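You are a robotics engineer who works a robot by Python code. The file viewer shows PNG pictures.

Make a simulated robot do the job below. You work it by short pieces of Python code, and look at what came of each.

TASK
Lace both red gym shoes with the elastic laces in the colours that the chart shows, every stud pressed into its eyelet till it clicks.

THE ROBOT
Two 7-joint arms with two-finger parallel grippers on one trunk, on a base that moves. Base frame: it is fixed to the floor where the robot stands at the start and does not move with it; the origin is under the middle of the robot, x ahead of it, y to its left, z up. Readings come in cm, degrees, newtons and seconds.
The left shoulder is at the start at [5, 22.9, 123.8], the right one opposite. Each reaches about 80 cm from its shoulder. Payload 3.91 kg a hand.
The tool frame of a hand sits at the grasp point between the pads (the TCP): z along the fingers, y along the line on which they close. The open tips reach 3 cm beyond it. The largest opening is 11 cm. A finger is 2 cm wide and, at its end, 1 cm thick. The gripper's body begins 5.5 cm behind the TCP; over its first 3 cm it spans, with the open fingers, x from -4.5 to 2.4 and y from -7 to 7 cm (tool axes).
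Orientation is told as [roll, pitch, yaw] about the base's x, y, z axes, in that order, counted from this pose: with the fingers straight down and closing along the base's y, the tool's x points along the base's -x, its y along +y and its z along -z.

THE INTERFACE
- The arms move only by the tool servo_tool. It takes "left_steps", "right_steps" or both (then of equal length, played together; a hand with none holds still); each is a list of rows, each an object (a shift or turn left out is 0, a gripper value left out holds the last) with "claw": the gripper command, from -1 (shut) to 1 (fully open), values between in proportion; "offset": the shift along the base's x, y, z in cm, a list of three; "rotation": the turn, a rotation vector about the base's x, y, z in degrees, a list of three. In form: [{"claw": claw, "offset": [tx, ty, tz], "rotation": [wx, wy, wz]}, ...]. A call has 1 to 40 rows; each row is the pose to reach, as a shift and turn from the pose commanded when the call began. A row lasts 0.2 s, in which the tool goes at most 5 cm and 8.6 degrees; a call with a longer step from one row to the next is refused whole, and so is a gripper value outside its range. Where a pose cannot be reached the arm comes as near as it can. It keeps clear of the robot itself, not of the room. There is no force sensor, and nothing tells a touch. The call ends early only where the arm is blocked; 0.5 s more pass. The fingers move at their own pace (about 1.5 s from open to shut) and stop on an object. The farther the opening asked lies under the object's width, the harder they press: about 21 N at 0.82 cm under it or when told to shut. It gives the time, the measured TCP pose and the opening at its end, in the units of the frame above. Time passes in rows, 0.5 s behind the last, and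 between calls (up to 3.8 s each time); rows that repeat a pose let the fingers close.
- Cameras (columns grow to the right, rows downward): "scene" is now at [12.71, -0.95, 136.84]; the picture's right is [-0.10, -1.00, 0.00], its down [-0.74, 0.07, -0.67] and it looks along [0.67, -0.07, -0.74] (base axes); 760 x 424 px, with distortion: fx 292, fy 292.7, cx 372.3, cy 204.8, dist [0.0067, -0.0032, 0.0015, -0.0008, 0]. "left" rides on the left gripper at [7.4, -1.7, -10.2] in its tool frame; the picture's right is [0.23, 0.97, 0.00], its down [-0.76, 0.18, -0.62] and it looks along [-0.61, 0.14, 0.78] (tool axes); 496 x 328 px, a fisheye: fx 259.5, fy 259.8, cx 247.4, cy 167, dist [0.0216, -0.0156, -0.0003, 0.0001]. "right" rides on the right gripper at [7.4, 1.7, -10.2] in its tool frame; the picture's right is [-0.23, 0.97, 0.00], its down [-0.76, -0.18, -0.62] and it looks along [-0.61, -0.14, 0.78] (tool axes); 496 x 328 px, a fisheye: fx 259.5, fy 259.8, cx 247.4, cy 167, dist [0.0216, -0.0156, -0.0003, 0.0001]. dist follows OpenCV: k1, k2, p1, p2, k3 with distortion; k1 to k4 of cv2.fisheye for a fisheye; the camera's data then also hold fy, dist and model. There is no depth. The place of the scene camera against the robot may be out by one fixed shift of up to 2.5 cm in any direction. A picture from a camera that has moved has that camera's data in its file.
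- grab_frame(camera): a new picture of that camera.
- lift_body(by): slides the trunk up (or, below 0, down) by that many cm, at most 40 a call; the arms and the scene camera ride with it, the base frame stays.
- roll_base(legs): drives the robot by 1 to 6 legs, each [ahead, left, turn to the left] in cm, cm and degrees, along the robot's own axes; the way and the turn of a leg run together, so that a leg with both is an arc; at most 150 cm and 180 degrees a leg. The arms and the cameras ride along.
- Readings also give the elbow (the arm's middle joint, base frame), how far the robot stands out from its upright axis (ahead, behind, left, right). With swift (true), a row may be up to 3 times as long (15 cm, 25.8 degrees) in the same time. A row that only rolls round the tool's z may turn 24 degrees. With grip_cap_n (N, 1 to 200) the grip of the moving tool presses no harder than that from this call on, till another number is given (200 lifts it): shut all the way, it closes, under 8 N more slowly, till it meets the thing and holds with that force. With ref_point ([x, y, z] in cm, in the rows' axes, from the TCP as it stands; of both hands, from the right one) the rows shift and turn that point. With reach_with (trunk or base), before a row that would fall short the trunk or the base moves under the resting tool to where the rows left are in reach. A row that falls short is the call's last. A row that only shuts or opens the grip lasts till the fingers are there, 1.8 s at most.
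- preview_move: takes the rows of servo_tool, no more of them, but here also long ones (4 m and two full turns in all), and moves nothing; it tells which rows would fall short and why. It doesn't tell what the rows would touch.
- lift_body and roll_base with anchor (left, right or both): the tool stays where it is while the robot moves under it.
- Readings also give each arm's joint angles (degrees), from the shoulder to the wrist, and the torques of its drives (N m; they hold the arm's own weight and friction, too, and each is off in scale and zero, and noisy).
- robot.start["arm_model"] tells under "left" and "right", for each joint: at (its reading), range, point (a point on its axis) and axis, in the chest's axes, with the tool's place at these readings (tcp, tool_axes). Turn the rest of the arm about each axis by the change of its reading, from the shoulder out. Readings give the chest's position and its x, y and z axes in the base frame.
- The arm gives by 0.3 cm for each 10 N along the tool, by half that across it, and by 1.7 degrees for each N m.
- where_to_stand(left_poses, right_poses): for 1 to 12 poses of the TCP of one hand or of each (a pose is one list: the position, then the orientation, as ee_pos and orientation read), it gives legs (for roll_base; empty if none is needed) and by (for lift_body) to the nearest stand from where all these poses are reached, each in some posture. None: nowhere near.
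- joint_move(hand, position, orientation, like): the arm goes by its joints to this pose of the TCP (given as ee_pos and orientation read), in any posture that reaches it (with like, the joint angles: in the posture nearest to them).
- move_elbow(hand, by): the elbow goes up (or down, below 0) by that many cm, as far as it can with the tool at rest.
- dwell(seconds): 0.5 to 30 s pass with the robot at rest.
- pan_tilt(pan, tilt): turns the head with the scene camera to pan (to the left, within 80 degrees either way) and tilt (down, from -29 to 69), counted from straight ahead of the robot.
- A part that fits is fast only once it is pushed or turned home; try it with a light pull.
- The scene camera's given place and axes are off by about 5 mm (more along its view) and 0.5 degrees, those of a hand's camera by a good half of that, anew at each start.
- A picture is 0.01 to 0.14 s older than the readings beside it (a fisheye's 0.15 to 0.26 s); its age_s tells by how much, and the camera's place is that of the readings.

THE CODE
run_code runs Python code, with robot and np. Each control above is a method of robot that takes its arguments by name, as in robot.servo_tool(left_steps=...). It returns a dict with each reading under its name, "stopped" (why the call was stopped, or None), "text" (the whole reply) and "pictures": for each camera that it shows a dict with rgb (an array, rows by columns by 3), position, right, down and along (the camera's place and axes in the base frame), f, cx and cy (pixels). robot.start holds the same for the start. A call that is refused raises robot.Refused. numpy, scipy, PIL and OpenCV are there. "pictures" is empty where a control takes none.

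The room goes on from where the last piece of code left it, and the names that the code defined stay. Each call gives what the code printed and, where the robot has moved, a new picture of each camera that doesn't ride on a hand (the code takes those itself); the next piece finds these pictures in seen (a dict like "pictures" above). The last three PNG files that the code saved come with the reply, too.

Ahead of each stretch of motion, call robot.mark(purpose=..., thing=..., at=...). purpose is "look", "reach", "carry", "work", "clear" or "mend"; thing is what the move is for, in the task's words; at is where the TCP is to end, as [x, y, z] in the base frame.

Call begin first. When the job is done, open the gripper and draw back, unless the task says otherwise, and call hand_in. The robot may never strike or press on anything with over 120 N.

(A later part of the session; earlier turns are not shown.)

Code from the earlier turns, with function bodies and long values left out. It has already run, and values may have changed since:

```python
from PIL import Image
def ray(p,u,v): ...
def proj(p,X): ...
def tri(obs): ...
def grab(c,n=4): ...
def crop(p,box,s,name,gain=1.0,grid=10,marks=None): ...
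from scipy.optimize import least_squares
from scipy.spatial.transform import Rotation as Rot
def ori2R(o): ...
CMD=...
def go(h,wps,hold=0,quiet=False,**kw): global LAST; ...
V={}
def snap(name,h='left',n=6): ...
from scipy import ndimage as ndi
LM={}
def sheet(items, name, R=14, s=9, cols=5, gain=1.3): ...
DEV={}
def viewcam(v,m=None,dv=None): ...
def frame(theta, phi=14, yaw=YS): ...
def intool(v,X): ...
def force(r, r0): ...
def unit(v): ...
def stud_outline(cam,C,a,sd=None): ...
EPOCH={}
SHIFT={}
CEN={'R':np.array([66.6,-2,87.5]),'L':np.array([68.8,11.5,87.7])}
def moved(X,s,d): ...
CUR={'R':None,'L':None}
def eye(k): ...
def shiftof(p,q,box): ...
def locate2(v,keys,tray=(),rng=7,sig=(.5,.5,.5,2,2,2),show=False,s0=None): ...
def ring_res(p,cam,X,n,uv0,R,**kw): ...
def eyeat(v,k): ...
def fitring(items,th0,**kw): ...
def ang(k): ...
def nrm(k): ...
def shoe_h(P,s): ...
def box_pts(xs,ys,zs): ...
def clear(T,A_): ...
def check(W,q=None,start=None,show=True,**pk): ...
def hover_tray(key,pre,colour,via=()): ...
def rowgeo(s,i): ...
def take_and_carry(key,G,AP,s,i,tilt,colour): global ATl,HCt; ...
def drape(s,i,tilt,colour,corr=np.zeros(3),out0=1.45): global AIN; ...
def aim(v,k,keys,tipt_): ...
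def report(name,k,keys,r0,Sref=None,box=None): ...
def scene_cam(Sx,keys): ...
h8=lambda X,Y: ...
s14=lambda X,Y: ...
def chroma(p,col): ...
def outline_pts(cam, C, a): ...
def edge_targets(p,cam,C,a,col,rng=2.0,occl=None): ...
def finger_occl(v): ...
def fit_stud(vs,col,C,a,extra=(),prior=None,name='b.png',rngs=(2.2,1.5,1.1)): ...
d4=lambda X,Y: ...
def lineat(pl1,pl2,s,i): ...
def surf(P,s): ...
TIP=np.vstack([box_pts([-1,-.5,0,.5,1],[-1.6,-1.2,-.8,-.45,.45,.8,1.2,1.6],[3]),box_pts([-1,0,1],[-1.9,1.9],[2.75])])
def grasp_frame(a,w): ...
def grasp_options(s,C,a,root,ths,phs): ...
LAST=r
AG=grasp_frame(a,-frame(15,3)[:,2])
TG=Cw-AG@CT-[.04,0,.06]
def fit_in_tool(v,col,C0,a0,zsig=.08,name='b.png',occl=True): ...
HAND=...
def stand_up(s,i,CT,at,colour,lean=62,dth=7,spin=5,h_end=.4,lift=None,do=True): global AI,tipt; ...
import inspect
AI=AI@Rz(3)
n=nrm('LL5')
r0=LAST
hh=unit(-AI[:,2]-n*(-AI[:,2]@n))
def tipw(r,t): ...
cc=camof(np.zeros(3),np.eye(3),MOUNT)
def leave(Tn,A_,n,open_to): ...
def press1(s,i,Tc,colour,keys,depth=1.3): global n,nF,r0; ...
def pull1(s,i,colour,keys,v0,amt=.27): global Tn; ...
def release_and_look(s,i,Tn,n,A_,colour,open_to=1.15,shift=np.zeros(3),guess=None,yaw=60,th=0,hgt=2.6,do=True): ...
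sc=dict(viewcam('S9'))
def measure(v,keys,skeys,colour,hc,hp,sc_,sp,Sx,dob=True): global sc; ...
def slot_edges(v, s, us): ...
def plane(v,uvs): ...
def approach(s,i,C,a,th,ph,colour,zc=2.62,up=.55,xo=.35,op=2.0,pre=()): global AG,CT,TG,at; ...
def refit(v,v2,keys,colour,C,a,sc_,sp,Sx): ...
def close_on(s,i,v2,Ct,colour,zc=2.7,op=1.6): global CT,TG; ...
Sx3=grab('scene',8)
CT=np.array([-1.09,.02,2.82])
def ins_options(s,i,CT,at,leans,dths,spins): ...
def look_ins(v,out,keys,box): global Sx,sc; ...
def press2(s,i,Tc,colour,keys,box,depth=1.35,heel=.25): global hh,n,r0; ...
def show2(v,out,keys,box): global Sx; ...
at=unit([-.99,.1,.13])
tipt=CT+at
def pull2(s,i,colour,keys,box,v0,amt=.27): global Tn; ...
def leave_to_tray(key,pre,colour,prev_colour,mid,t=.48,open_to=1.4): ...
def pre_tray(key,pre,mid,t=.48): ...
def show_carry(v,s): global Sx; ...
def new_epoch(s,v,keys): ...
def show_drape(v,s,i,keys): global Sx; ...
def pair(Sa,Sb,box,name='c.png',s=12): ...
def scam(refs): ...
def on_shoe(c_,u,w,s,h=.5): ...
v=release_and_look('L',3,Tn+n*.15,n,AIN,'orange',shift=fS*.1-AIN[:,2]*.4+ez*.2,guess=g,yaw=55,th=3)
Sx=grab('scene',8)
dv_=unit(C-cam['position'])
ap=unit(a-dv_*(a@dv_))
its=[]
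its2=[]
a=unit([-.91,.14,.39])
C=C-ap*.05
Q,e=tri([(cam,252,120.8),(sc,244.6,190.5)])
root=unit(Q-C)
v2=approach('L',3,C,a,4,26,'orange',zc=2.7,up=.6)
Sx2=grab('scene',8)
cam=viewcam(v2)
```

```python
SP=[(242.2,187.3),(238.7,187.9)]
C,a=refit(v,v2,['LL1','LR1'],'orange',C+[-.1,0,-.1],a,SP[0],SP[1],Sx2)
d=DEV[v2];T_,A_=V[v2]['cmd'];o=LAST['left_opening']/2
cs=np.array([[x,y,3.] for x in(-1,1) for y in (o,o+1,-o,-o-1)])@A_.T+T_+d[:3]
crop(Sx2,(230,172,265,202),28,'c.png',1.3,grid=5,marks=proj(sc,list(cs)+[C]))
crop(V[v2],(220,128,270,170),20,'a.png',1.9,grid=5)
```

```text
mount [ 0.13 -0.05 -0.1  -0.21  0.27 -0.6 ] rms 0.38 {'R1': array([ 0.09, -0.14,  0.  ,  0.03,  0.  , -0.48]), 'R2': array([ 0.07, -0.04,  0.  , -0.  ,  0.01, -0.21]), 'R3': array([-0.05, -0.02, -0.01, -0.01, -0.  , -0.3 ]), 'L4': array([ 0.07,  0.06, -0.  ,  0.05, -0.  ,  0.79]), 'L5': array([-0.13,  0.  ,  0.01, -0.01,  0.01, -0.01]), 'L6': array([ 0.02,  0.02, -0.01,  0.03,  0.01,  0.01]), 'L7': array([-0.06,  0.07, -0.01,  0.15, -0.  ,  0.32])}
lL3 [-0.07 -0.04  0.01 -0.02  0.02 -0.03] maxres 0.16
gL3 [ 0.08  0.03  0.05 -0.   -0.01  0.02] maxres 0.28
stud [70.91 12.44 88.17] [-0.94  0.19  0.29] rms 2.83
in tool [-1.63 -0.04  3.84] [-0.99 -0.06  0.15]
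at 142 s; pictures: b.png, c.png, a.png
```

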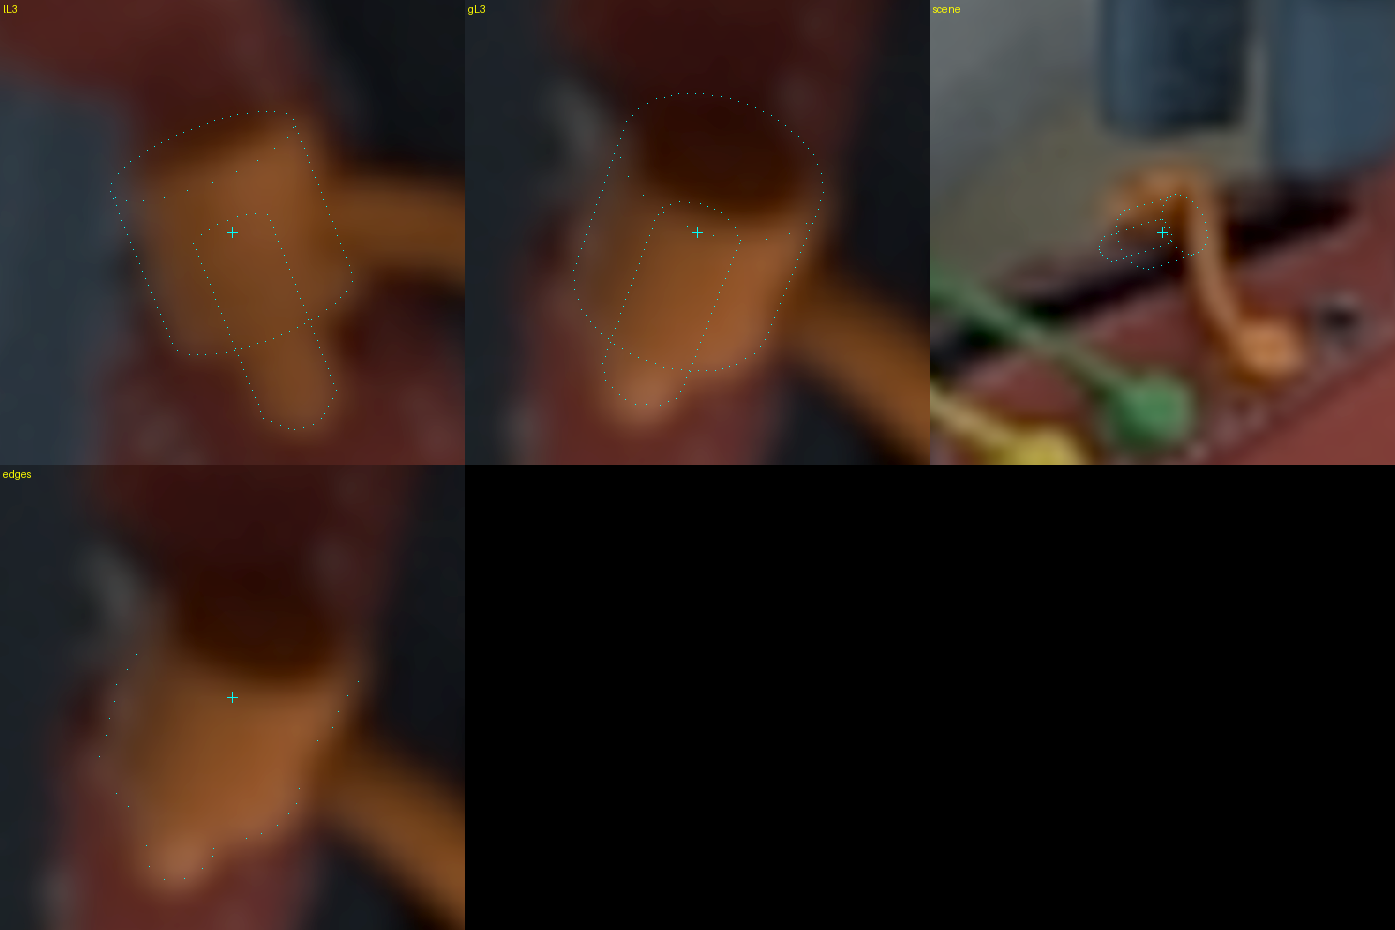

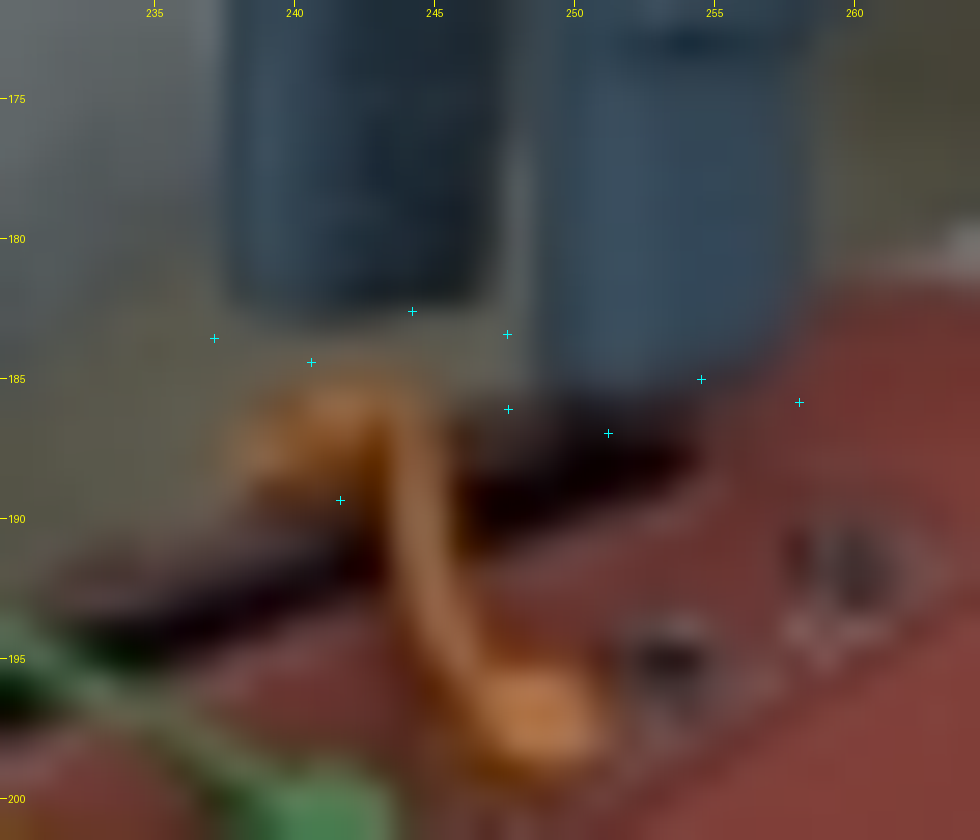

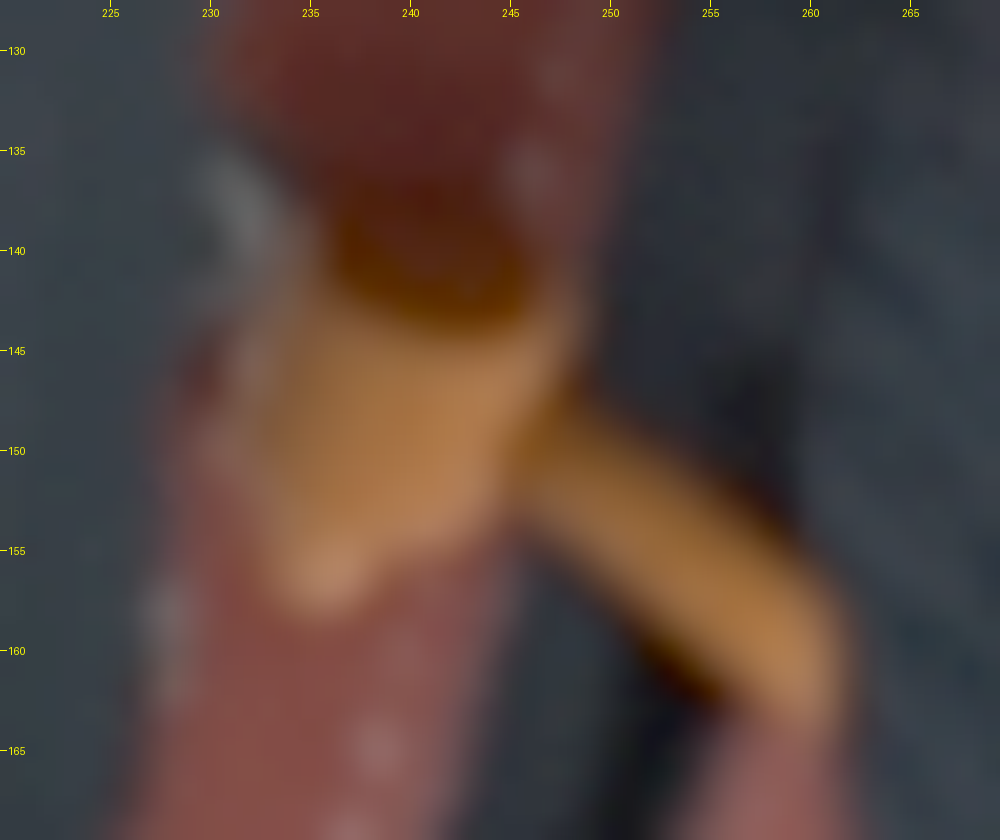

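```python
def close_on2(s,i,v2,Ct,a,th,ph,colour,zc=2.8,op=1.6,xc=-1.12,do=True):
    global CT,TG,AG,at
    T0,A0=CMD['left'][:2];Cc=T0+A0@np.array(Ct)
    AG=grasp_frame(a,-frame(th,ph)[:,2]);CT=np.array([xc,0,zc]);TG=Cc-AG@CT;at=AG.T@a
    for o in (op,.8):
        P=(TIP[:40]+np.outer(np.sign(TIP[:40,1]),[0,o/2-.45,0]))@AG.T+TG+DEV[v2][:3];gp=P[:,2]-surf(P,s);print('tip gap',gp.min().round(2),TIP[gp.argmin()],end=' ')
    print('at',at,'gamma %.0f'%np.degrees(np.arccos(at[2])),'turn',np.degrees(Rot.from_matrix(AG@A0.T).magnitude()).round(0))
    if not do: return
    robot.mark(purpose='reach',thing=colour+' lace, loose stud',at=TG.tolist())
    r0=LAST
    go('left',[(TG+AG[:,0]*.25-AG[:,2]*.2,AG,op+.1),(TG,AG,op),(TG,AG,op),(TG,AG,0)],hold=2)
    print('force',force(LAST,r0))
    v='c'+s+str(i);snap(v);EPOCH[v]=dict(CUR);return v
a=unit([-.92,.18,.35])
for th,ph in [(10,23),(15,23),(5,21),(10,21)]: close_on2('L',3,v2,[-1.56,-.02,3.72],a,th,ph,'orange',zc=2.8,do=False)
```

```text
tip gap 0.05 [1.   0.45 3.  ] tip gap 0.0 [1.   0.45 3.  ] at [-1.    0.    0.04] gamma 88 turn 7.0
tip gap 0.13 [ 1.   -0.45  3.  ] tip gap 0.03 [ 1.   -0.45  3.  ] at [-1.   -0.    0.03] gamma 88 turn 12.0
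tip gap 0.05 [1.   0.45 3.  ] tip gap 0.03 [1.   0.45 3.  ] at [-1.   -0.    0.01] gamma 90 turn 6.0
tip gap 0.13 [1.   0.45 3.  ] tip gap 0.08 [1.   0.45 3.  ] at [-1. -0.  0.] gamma 90 turn 8.0
at 142 s; pictures: none, as the robot has not moved
```

```python
def show_held(v3,box):
    global Sx3
    Sx3=grab('scene',8);crop(Sx3,box,28,'c.png',1.3,grid=5)
    sheet([(V[v3],'plan',proj(cc,CT)[0],stud_outline(cc,CT,at)),(V[v3],'raw',proj(cc,CT)[0],[])],'a.png',R=20,s=14,cols=2,gain=1.9)
v3=close_on2('L',3,v2,[-1.56,-.02,3.72],a,11,23,'orange',zc=2.8);show_held(v3,(228,172,263,202))
```

```text
tip gap 0.07 [1.   0.45 3.  ] tip gap 0.01 [1.   0.45 3.  ] at [-1.   -0.    0.04] gamma 88 turn 8.0
t 143.6 rows 7 stop None pos [73.04, 12.74, 90.38] err [-0.05  0.21  0.07] [-0.13 -0.1   0.18] open 0.78 q [89.7, 53.4, -104.9, 37.1, -72.5, 105.5, -14.3] chest z 112.59
force [0.07 3.42 6.57]
at 144 s; pictures: scene, c.png, a.png
```

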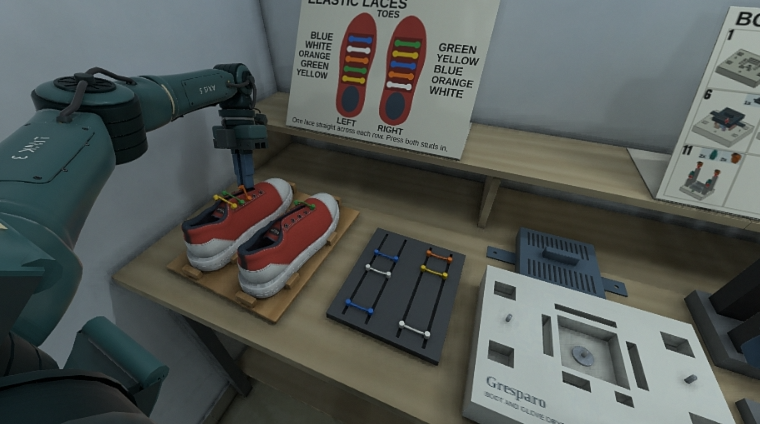

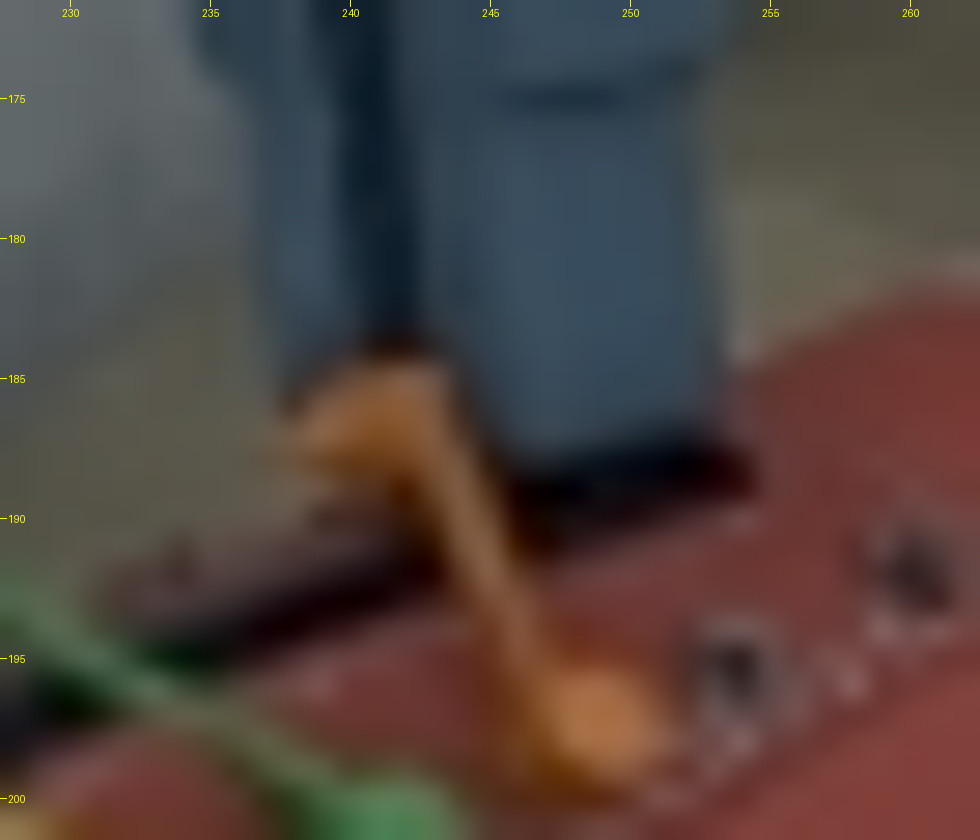

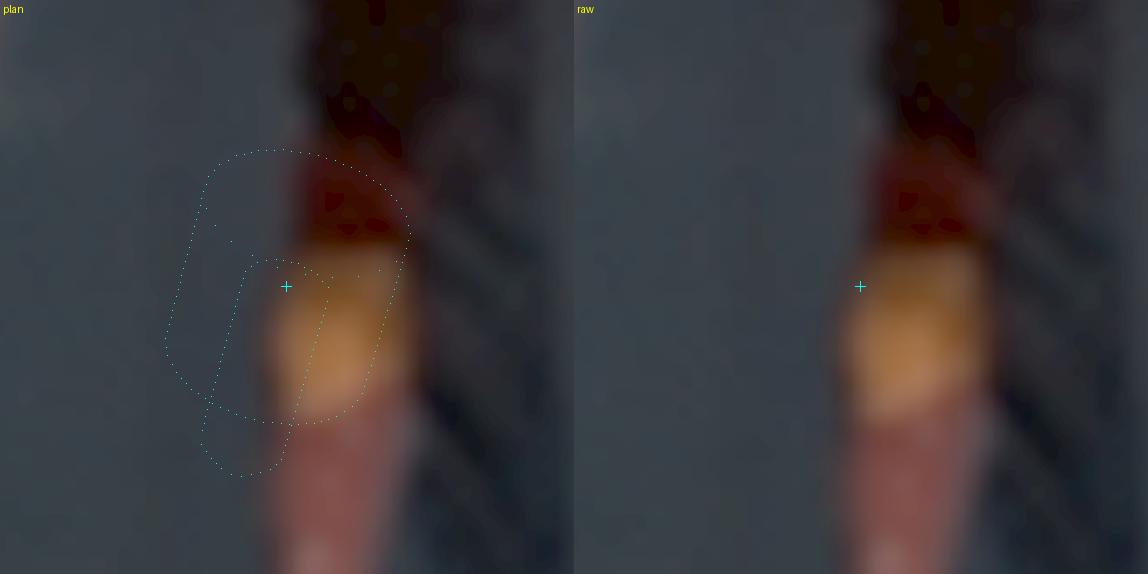

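```python
CT=np.array([-1.07,.02,2.8]);at=unit([-.99,-.0,-.1])
sheet([(V[v3],'new',proj(cc,CT)[0],stud_outline(cc,CT,at)),(V[v3],'raw',proj(cc,CT)[0],[])],'a.png',R=20,s=14,cols=2,gain=1.5)
ins_options('L',3,CT,at,[70,73],[2],[14,20,26])
stand_up('L',3,CT,at,'orange',lean=71,dth=2,spin=20,h_end=.3,do=False)
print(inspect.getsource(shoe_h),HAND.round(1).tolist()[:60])
```

```text
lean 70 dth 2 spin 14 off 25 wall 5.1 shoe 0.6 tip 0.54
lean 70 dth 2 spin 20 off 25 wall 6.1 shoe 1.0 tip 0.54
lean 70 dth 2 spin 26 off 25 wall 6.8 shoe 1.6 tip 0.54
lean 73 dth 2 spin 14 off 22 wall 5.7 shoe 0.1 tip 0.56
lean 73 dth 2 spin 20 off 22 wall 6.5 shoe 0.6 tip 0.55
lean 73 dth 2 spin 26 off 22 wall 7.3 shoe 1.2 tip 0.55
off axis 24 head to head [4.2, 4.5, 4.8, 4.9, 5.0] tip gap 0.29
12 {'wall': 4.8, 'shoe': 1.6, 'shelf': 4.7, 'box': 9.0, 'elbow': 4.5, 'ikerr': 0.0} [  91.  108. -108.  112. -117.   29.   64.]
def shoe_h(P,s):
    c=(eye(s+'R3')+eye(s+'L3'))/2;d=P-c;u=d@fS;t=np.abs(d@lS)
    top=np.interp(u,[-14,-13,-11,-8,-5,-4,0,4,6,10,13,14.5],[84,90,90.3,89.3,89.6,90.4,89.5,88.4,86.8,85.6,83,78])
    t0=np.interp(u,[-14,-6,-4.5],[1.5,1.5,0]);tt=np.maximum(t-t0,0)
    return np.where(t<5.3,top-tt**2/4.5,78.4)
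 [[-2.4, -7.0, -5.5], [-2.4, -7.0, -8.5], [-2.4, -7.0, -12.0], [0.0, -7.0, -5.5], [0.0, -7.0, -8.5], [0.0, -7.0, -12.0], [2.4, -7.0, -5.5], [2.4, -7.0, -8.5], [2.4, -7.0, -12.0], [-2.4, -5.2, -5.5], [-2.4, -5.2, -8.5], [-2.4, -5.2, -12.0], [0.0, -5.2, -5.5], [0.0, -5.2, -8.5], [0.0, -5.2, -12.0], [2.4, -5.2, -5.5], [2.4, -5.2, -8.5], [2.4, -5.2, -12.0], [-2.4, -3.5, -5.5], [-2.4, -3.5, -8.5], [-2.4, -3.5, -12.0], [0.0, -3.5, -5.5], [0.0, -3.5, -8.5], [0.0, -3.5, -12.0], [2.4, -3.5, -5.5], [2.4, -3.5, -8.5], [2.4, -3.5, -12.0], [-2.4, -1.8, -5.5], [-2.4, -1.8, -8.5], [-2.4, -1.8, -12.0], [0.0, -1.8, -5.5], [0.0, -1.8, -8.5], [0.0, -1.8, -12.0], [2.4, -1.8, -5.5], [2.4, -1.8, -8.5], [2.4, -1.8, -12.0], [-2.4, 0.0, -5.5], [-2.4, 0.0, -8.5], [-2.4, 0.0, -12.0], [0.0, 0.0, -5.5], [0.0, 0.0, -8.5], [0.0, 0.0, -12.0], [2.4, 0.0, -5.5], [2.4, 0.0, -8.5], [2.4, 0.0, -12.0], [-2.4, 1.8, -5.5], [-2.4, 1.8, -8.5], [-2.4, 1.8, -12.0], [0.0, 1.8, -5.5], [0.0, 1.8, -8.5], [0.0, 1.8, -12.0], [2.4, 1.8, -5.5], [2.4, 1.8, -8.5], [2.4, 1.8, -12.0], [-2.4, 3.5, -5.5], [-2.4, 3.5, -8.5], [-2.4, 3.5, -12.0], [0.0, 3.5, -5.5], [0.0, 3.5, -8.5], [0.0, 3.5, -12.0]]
at 144 s; pictures: a.png
```

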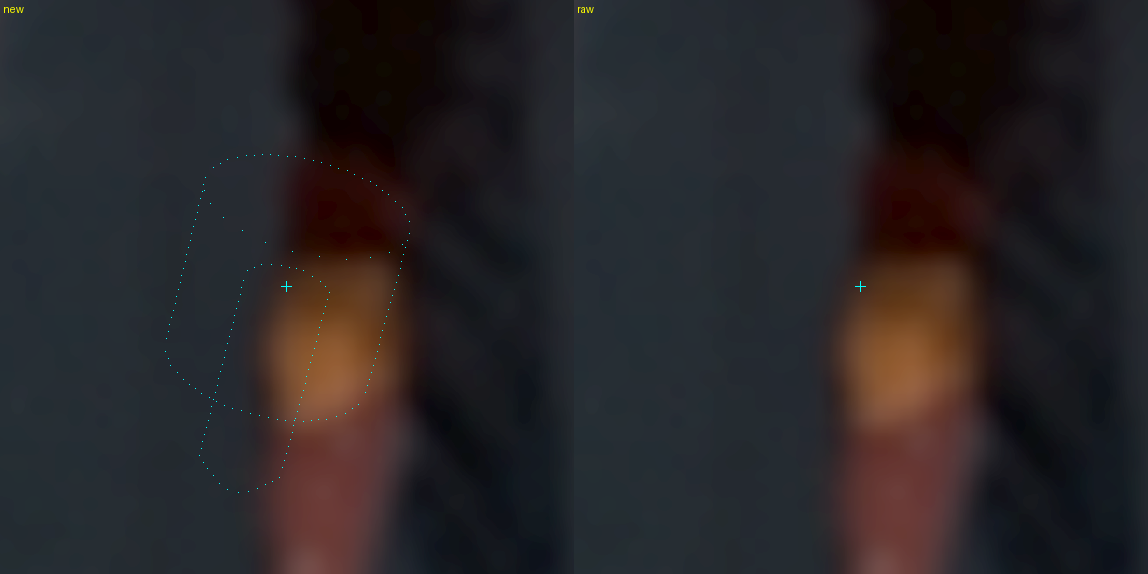

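```python
v4=stand_up('L',3,CT,at,'orange',lean=72,dth=2,spin=22,h_end=.3)
Tc=look_ins(v4,'LL3',['LL1'],(213,176,255,208))
print(DEV[v4],np.array(LAST['left_ee_pos'])-CMD['left'][0])
```

```text
off axis 23 head to head [4.2, 4.5, 4.8, 4.9, 5.0] tip gap 0.29
12 {'wall': 5.0, 'shoe': 1.6, 'shelf': 4.7, 'box': 9.0, 'elbow': 4.5, 'ikerr': 0.0} [  92.  107. -108.  113. -123.   32.   70.]
t 146.5 rows 14 stop None pos [68.26, 14.75, 91.49] err [ 0.1  -0.02  0.13] [-0.36 -0.22  0.16] open 0.78 q [93.2, 107.6, -108.1, 113.1, -121.4, 32.2, 68.5] chest z 112.31
elbow gap 4.952639999999999
iL3 [-0.18 -0.28 -0.03 -0.01  0.01 -0.03] res 0.2
LL3 eyelet in tool [-2.08 -0.12  2.9 ] tip above 0.06 sideways [ 0.05 -0.14  0.18]
[-0.18 -0.28 -0.03 -0.01  0.01 -0.03] [ 0.1  -0.02  0.13]
at 147 s; pictures: scene, c.png, a.png, b.png
```

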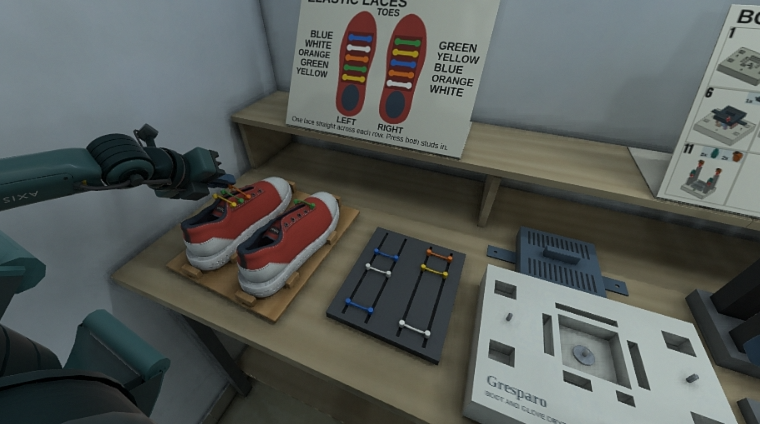

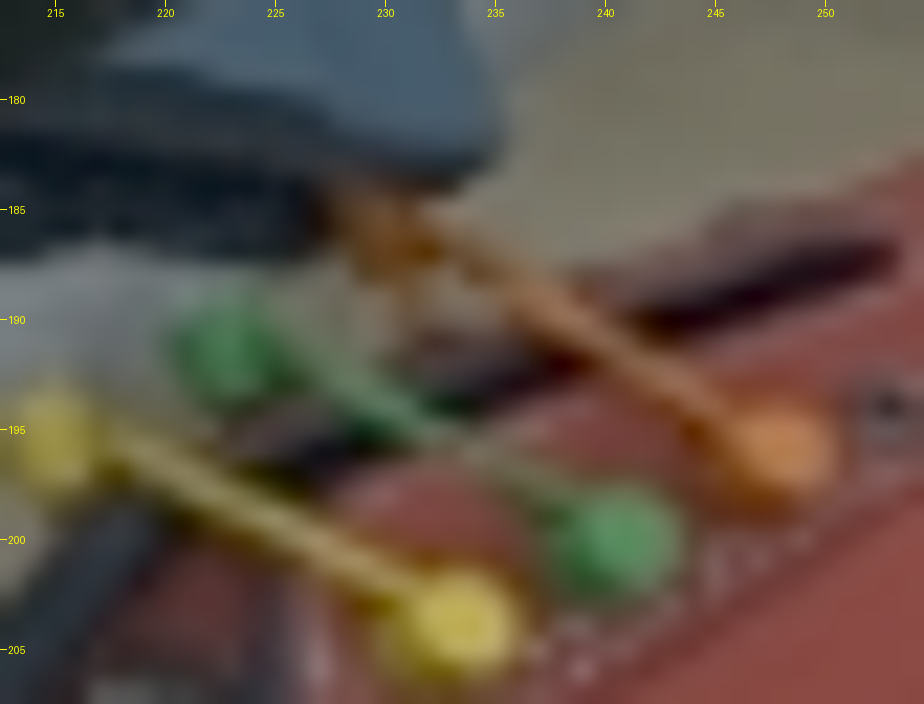

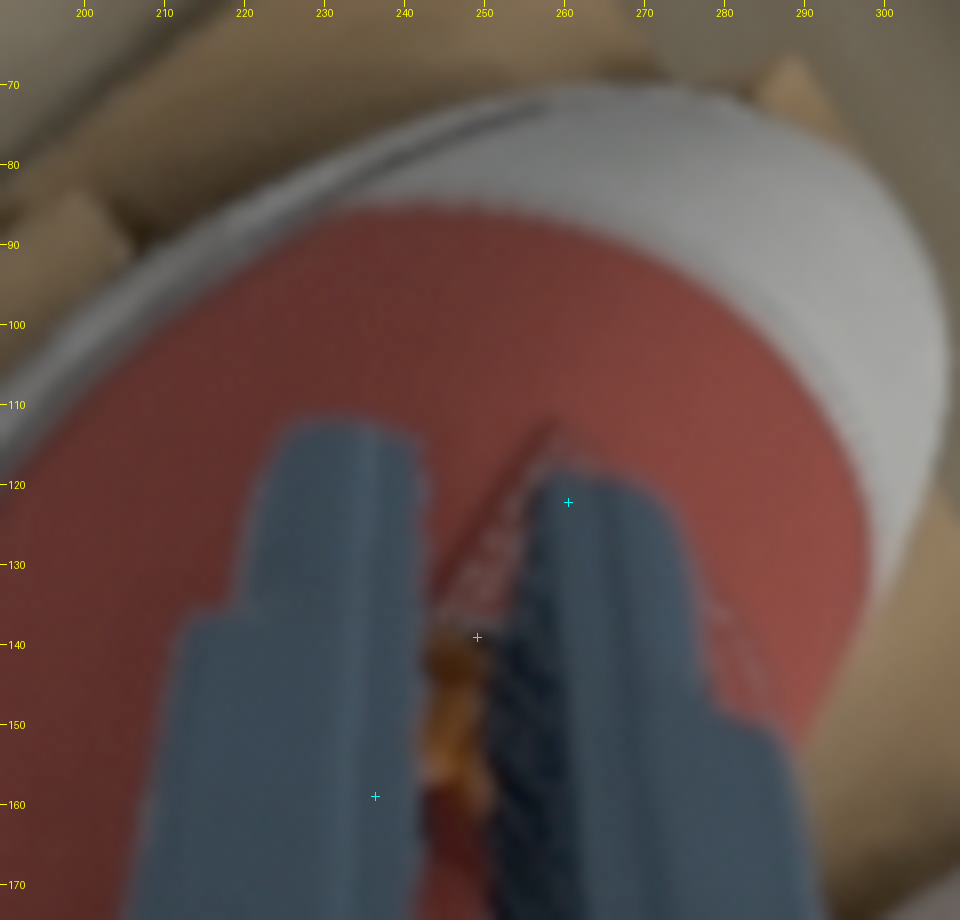

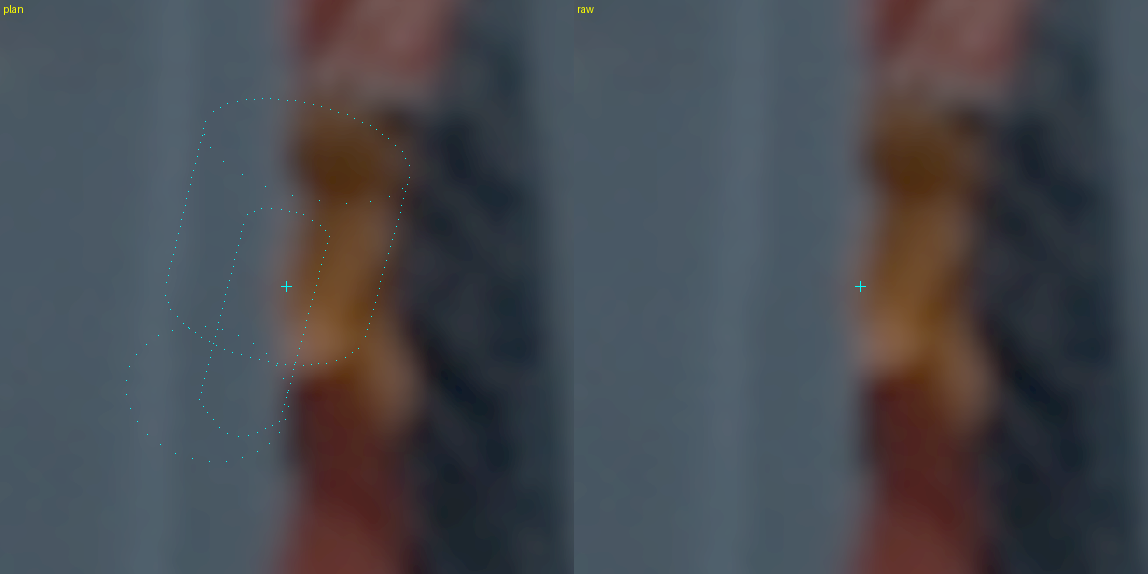

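```python
DEV['iL3']=np.r_[np.array(LAST['left_ee_pos'])-CMD['left'][0],0,0,0]*.5
pk={'iL4':(250,86),'iL5b':(245.5,74),'gL3':(231,95),'lL3':(202,81.5),'gL4':(188,92),'iL3':(258,112)}
sheet([(V[k],k,np.array(p),[]) for k,p in pk.items()],'a.png',R=15,s=15,cols=3,gain=1.8)
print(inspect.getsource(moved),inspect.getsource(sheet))
cam=viewcam('iL3');crop(V['iL3'],(100,30,496,300),3,'b.png',1.4,grid=20,marks=proj(cam,[eye(k) for k in ['LL1','LL2','LL3','LR1','LR2','RL1','RL2','RL3','RL4','RL5']]))
```

```text
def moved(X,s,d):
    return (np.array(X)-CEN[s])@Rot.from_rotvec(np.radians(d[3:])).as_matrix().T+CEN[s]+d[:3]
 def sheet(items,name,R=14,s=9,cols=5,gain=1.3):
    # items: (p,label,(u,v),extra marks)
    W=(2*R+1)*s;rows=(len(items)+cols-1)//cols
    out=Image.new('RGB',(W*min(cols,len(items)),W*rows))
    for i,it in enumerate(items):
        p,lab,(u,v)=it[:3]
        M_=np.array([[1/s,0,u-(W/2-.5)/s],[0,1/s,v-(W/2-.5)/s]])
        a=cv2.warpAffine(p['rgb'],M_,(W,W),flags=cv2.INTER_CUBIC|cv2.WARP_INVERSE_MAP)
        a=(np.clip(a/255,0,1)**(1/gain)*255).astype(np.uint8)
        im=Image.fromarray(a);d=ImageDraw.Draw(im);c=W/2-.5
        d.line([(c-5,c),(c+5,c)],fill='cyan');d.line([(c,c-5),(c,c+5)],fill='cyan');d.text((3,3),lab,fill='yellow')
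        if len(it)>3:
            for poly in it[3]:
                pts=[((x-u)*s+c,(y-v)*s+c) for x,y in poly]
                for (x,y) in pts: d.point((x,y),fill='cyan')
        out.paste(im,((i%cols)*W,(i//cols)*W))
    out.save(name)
at 147 s; pictures: a.png, b.png
```

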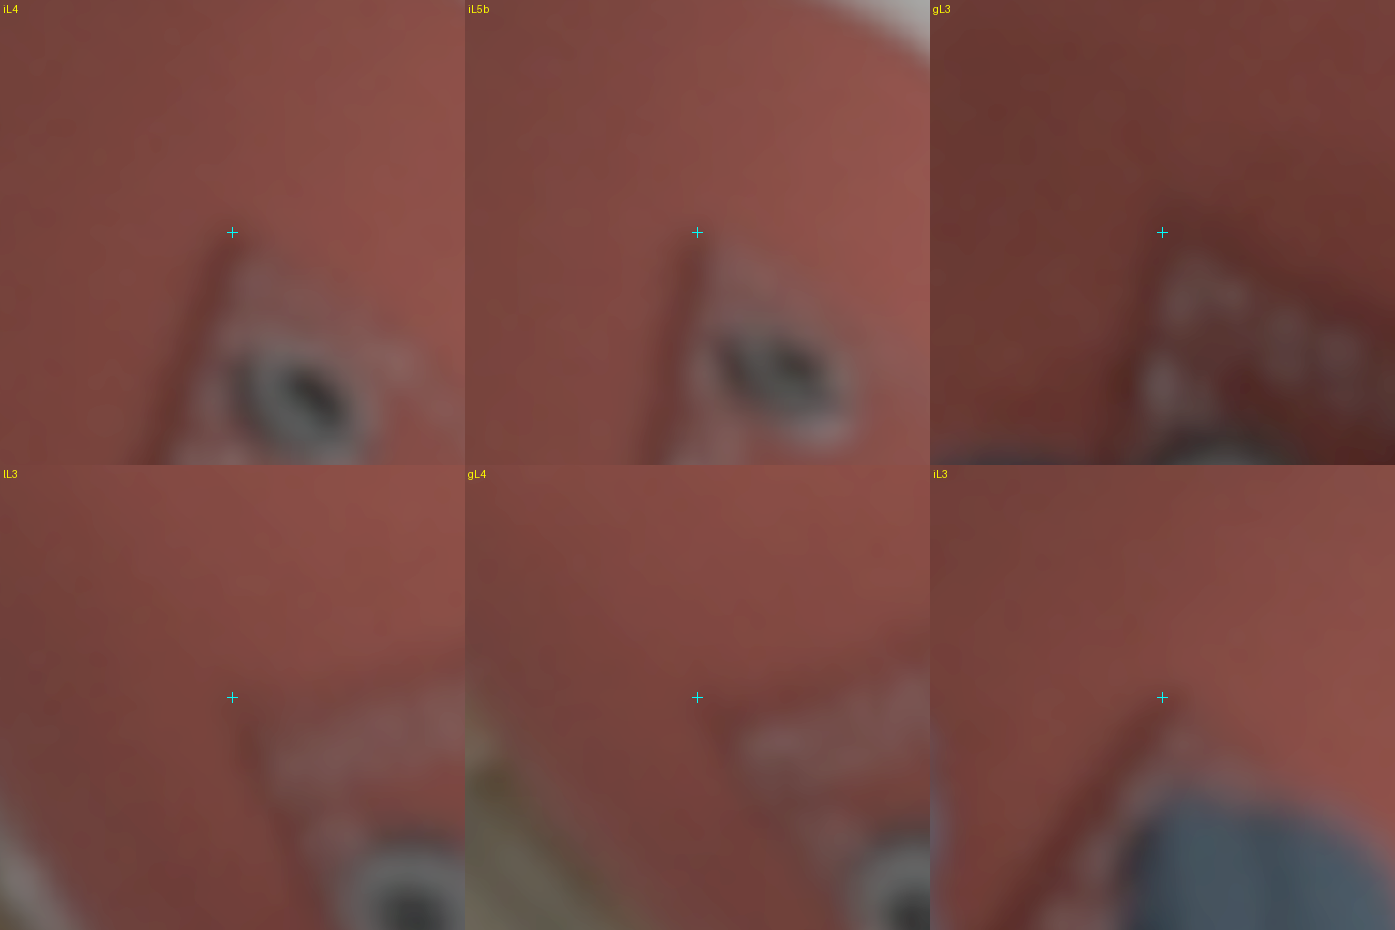

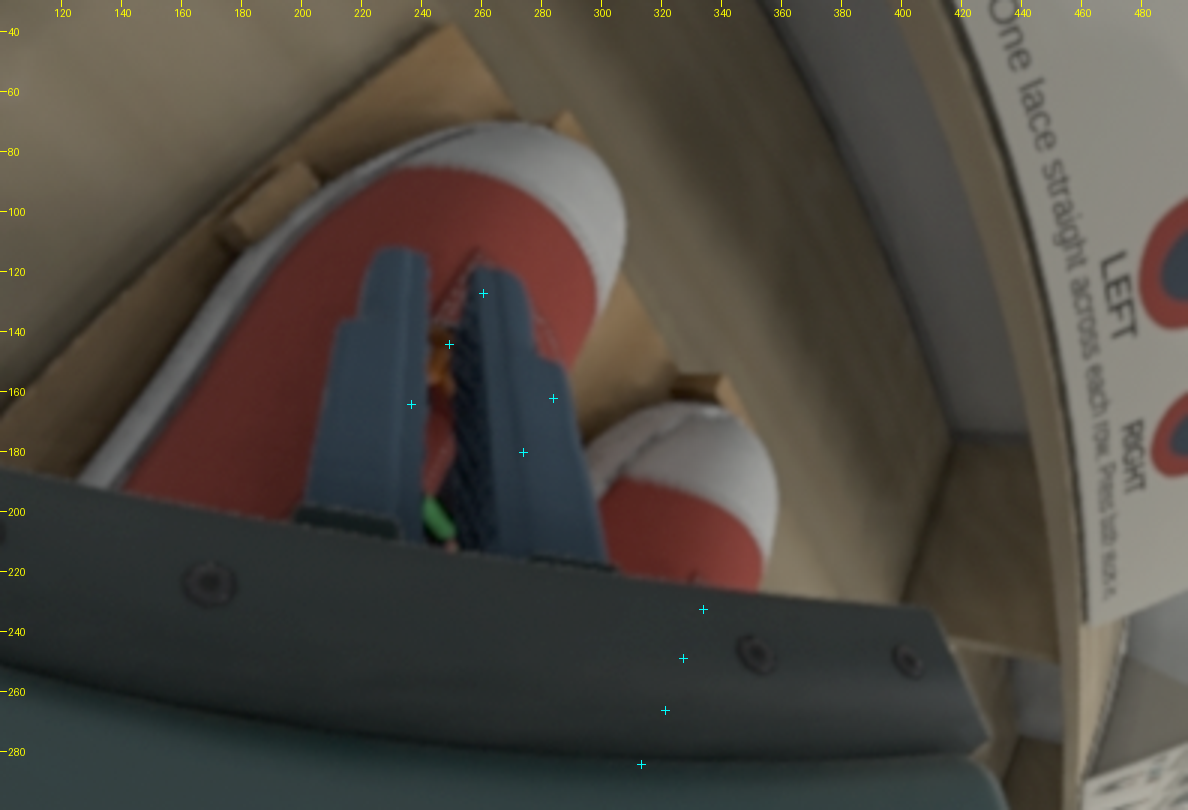

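```python
pk={'iL4':(250.2,86),'iL5b':(245.5,74.3),'gL3':(231.5,94),'lL3':(202.3,82.2),'gL4':(188.7,92.7)}
def at_epoch(X,s,v):
    e=EPOCH.get(v,{}).get(s);return np.array(X) if e is None else moved(X,s,SHIFT[e])
locate2.__globals__
rr=least_squares(lambda X:np.concatenate([proj(viewcam(k),at_epoch(X,'L',k))[0]-p for k,p in pk.items()]),LM['LL1']+[1,.5,-.5]);COR={'LL':rr.x};print(rr.x,rr.x-LM['LL1'],rr.fun.round(1))
def corner(k): return moved(COR[k],k[0],SHIFT[CUR[k[0]]])
def locate_pts(v,X,uv,sig=(.15,.15,.15,.15,.15,.2),d0=np.zeros(6),su=.4):
    A_=V[v]['cmd'][1]
    f=lambda d:np.r_[((proj(viewcam(v,dv=d),X)-uv)/su).ravel(),A_.T@(d-d0)[:3]/np.array(sig[:3]),(d-d0)[3:]/np.array(sig[3:])]
    r_=least_squares(f,d0);DEV[v]=r_.x;print(v,r_.x,r_.fun[:-6].round(1))
print(proj(viewcam('iL3'),corner('LL')))
locate_pts('iL3',[corner('LL')],[(258.7,112.2)],d0=DEV['iL3'].copy())
def aim0(v,k,tipt_):
    A_=V[v]['cmd'][1];Et=intool(v,eye(k));nt=A_.T@nrm(k);d=Et-tipt_;h=-d@nt;lat=d+nt*h
    print(k,'eyelet in tool',Et,'tip above',round(h,2),'sideways',lat);return V[v]['cmd'][0]+A_@d
aim0('iL3','LL3',tipt)
# warp of the earlier view onto this one, as a cross-check
def warp(vsrc,vdst,k,box,s=8):
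    cs,cd=viewcam(vsrc),viewcam(vdst);x0,y0,x1,y1=box;us,vs=np.meshgrid(x0+(np.arange((x1-x0)*2)+.5)/2-.5,y0+(np.arange((y1-y0)*2)+.5)/2-.5)
    E=eye(k)-nrm(k)*.07;n_=nrm(k);P=[]
    for u,w in zip(us.ravel(),vs.ravel()):
        o,d=ray(cd,u,w);P.append(o+d*((E-o)@n_/(d@n_)))
    P=np.array(P);s_=k[0];d=SHIFT[CUR[s_]];R_=Rot.from_rotvec(np.radians(d[3:])).as_matrix();P0=(P-CEN[s_]-d[:3])@R_+CEN[s_]
    uv=proj(cs,at_epoch(P0,s_,vsrc));im=np.stack([ndi.map_coordinates(V[vsrc]['rgb'][...,c_].astype(float),uv.T[::-1],order=1) for c_ in range(3)],-1).reshape(us.shape+(3,))
    im=Image.fromarray((np.clip(im/255,0,1)**(1/1.8)*255).astype(np.uint8)).resize(((x1-x0)*s,(y1-y0)*s),Image.BICUBIC)
    a_=crop(V[vdst],box,s,'a.png',1.8,grid=10);o=Image.new('RGB',(a_.width*2,a_.height));o.paste(a_,(0,0));o.paste(im,(a_.width,0));o.save('a.png')
warp('iL4','iL3','LL2',(225,100,275,175),12)
```

```text
[73.79 13.05 86.3 ] [ 1.06  0.36 -0.75] [-0.2  0.1  0.1 -0.4  0.7 -0.5 -0.2  0.4  0.1  0.5]
[[258.3  114.45]]
iL3 [-0.08 -0.1   0.02 -0.01  0.02 -0.02] [-0.   0.2]
LL3 eyelet in tool [-2.26 -0.03  2.87] tip above 0.24 sideways [ 0.03 -0.06  0.1 ]
at 147 s; pictures: a.png
```

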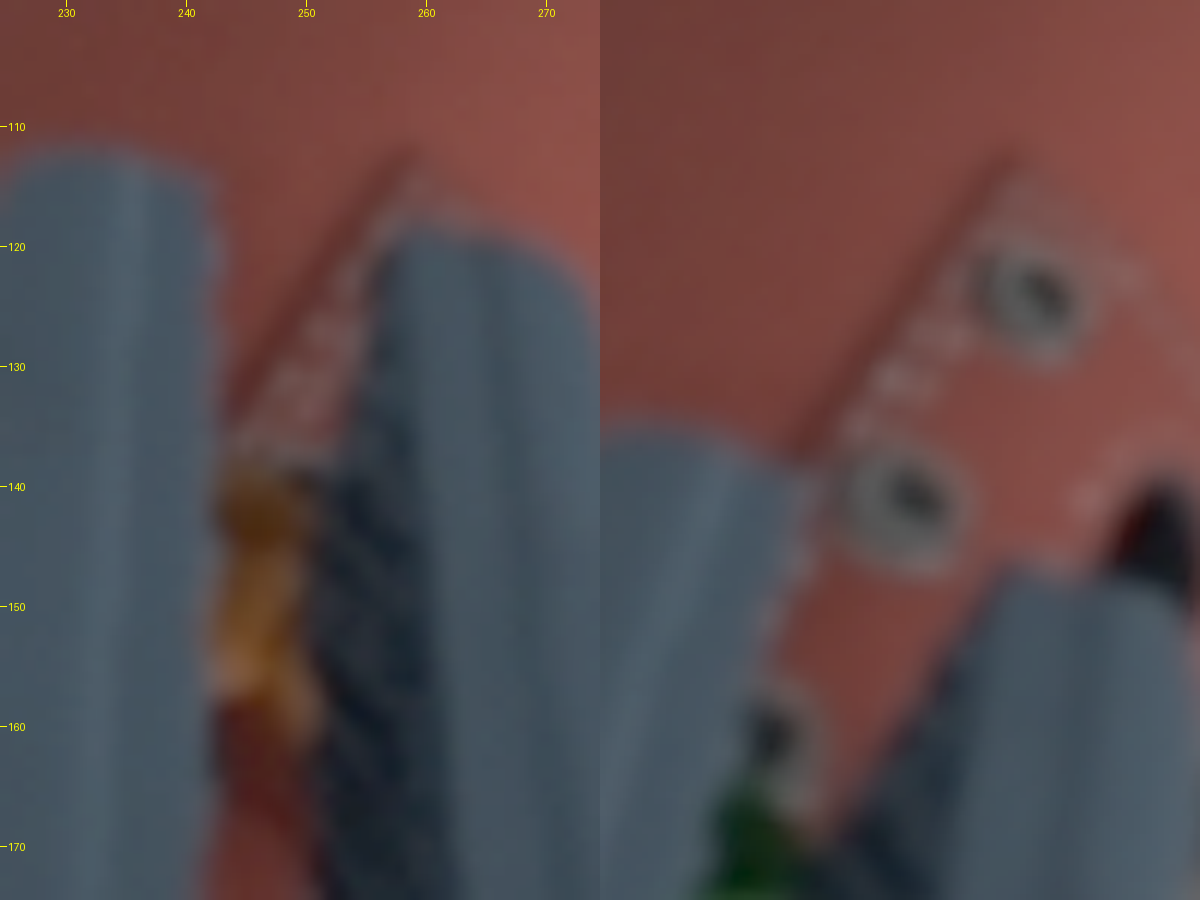

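```python
def findcorner(v,vref,uref,rng=8):
    # follow the patch corner from one picture to the next by matching
    g=lambda k:ndi.gaussian_filter(V[k]['rgb'].astype(float)[...,0],.6)
    a_,b_=g(vref),g(v);ys,xs=np.mgrid[-4:6.1:1,-6:4.1:1];m=(ys<3)|(xs<-1)
    t=ndi.map_coordinates(a_,[ys[m]+uref[1],xs[m]+uref[0]],order=1);t=(t-t.mean())/t.std()
    def s_(dx,dy):
        q=ndi.map_coordinates(b_,[ys[m]+uref[1]+dy,xs[m]+uref[0]+dx],order=1);return (t*(q-q.mean())/q.std()).mean()
    b=max((s_(dx,dy),dx,dy) for dx in np.arange(-rng,rng,.25) for dy in np.arange(-rng-3,rng,.25));return np.array(uref)+b[1:],b[0]
def show3(v,out,vref,uref,box):
    global Sx
    r=LAST;snap(v);EPOCH[v]=dict(CUR);uv,s_=findcorner(v,vref,uref)
    e=np.array(r['left_ee_pos'])-CMD['left'][0];ea=np.degrees(Rot.from_matrix(ori2R(r['left_orientation'])@CMD['left'][1].T).as_rotvec())
    locate_pts(v,[corner(out[:2])],[uv],d0=np.r_[e,ea],sig=(.25,.25,.25,.3,.3,.3))
    F=CMD['left'][1]@force(r,r0);print('corner',uv,round(s_,2),'F axial %.1f heelward %.1f'%(F@-n,F@hh),'open',r['left_opening'],'eyelet in tool',intool(v,eye(out)),'travel',((tipw(LAST,tipt)-tipw(r0,tipt))@n).round(2))
    cam=viewcam(v);Sx=grab('scene',6);crop(Sx,box,22,'c.png',1.5,grid=5)
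    crop(V[v],(200,85,310,180),8,'a.png',1.6,grid=10,marks=list(proj(cam,[corner(out[:2])]+[eye(out[:2]+'%d'%j) for j in range(1,6)])))
    sheet([(V[v],'seated',proj(cc,CT)[0],stud_outline(cam,eye(out)+n*.47,-n)),(V[v],'raw',proj(cc,CT)[0],[])],'b.png',R=20,s=14,cols=2,gain=1.7)
def press3(s,i,Tc,colour,depth=1.4,heel=.55):
    global n,r0,hh
    med,out,sg,rid=rowgeo(s,i);n=nrm(out);r0=LAST;hh=unit(-AI[:,2]-n*(-AI[:,2]@n))
    robot.mark(purpose='work',thing=colour+' lace, second stud',at=(Tc-n*depth).tolist())
    return go('left',[(Tc+n*.1,AI,None),(Tc-n*.2,AI,None),(Tc-n*.6+hh*heel*.15,AI,None),(Tc-n*(.6+depth)/2+hh*heel*.65,AI,None),(Tc-n*depth+hh*heel,AI,None)],hold=2)
n=nrm('LL3');Tc=aim0('iL3','LL3',CT+at*.81-AI.T@n*.19)
r=press3('L',3,Tc,'orange');show3('pLL3','LL3','iL3',(258.7,112.2),(213,176,255,208))
```

```text
LL3 eyelet in tool [-2.26 -0.03  2.87] tip above 0.22 sideways [ 0.01 -0.06  0.03]
t 148.0 rows 7 stop None pos [67.67, 14.31, 90.92] err [0.47 0.51 0.58] [ 0.33 -1.53  0.49] open 0.78 q [98.7, 109.0, -114.6, 115.0, -128.0, 32.0, 72.5] chest z 112.81
pLL3 [ 0.31  0.44  0.5   0.32 -1.5   0.47] [-0.   0.1]
corner [261.45 104.2 ] 1.0 F axial 16.5 heelward 2.4 open 0.78 eyelet in tool [-1.45  0.04  2.88] travel -0.81
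at 148 s; pictures: scene, c.png, a.png, b.png
```

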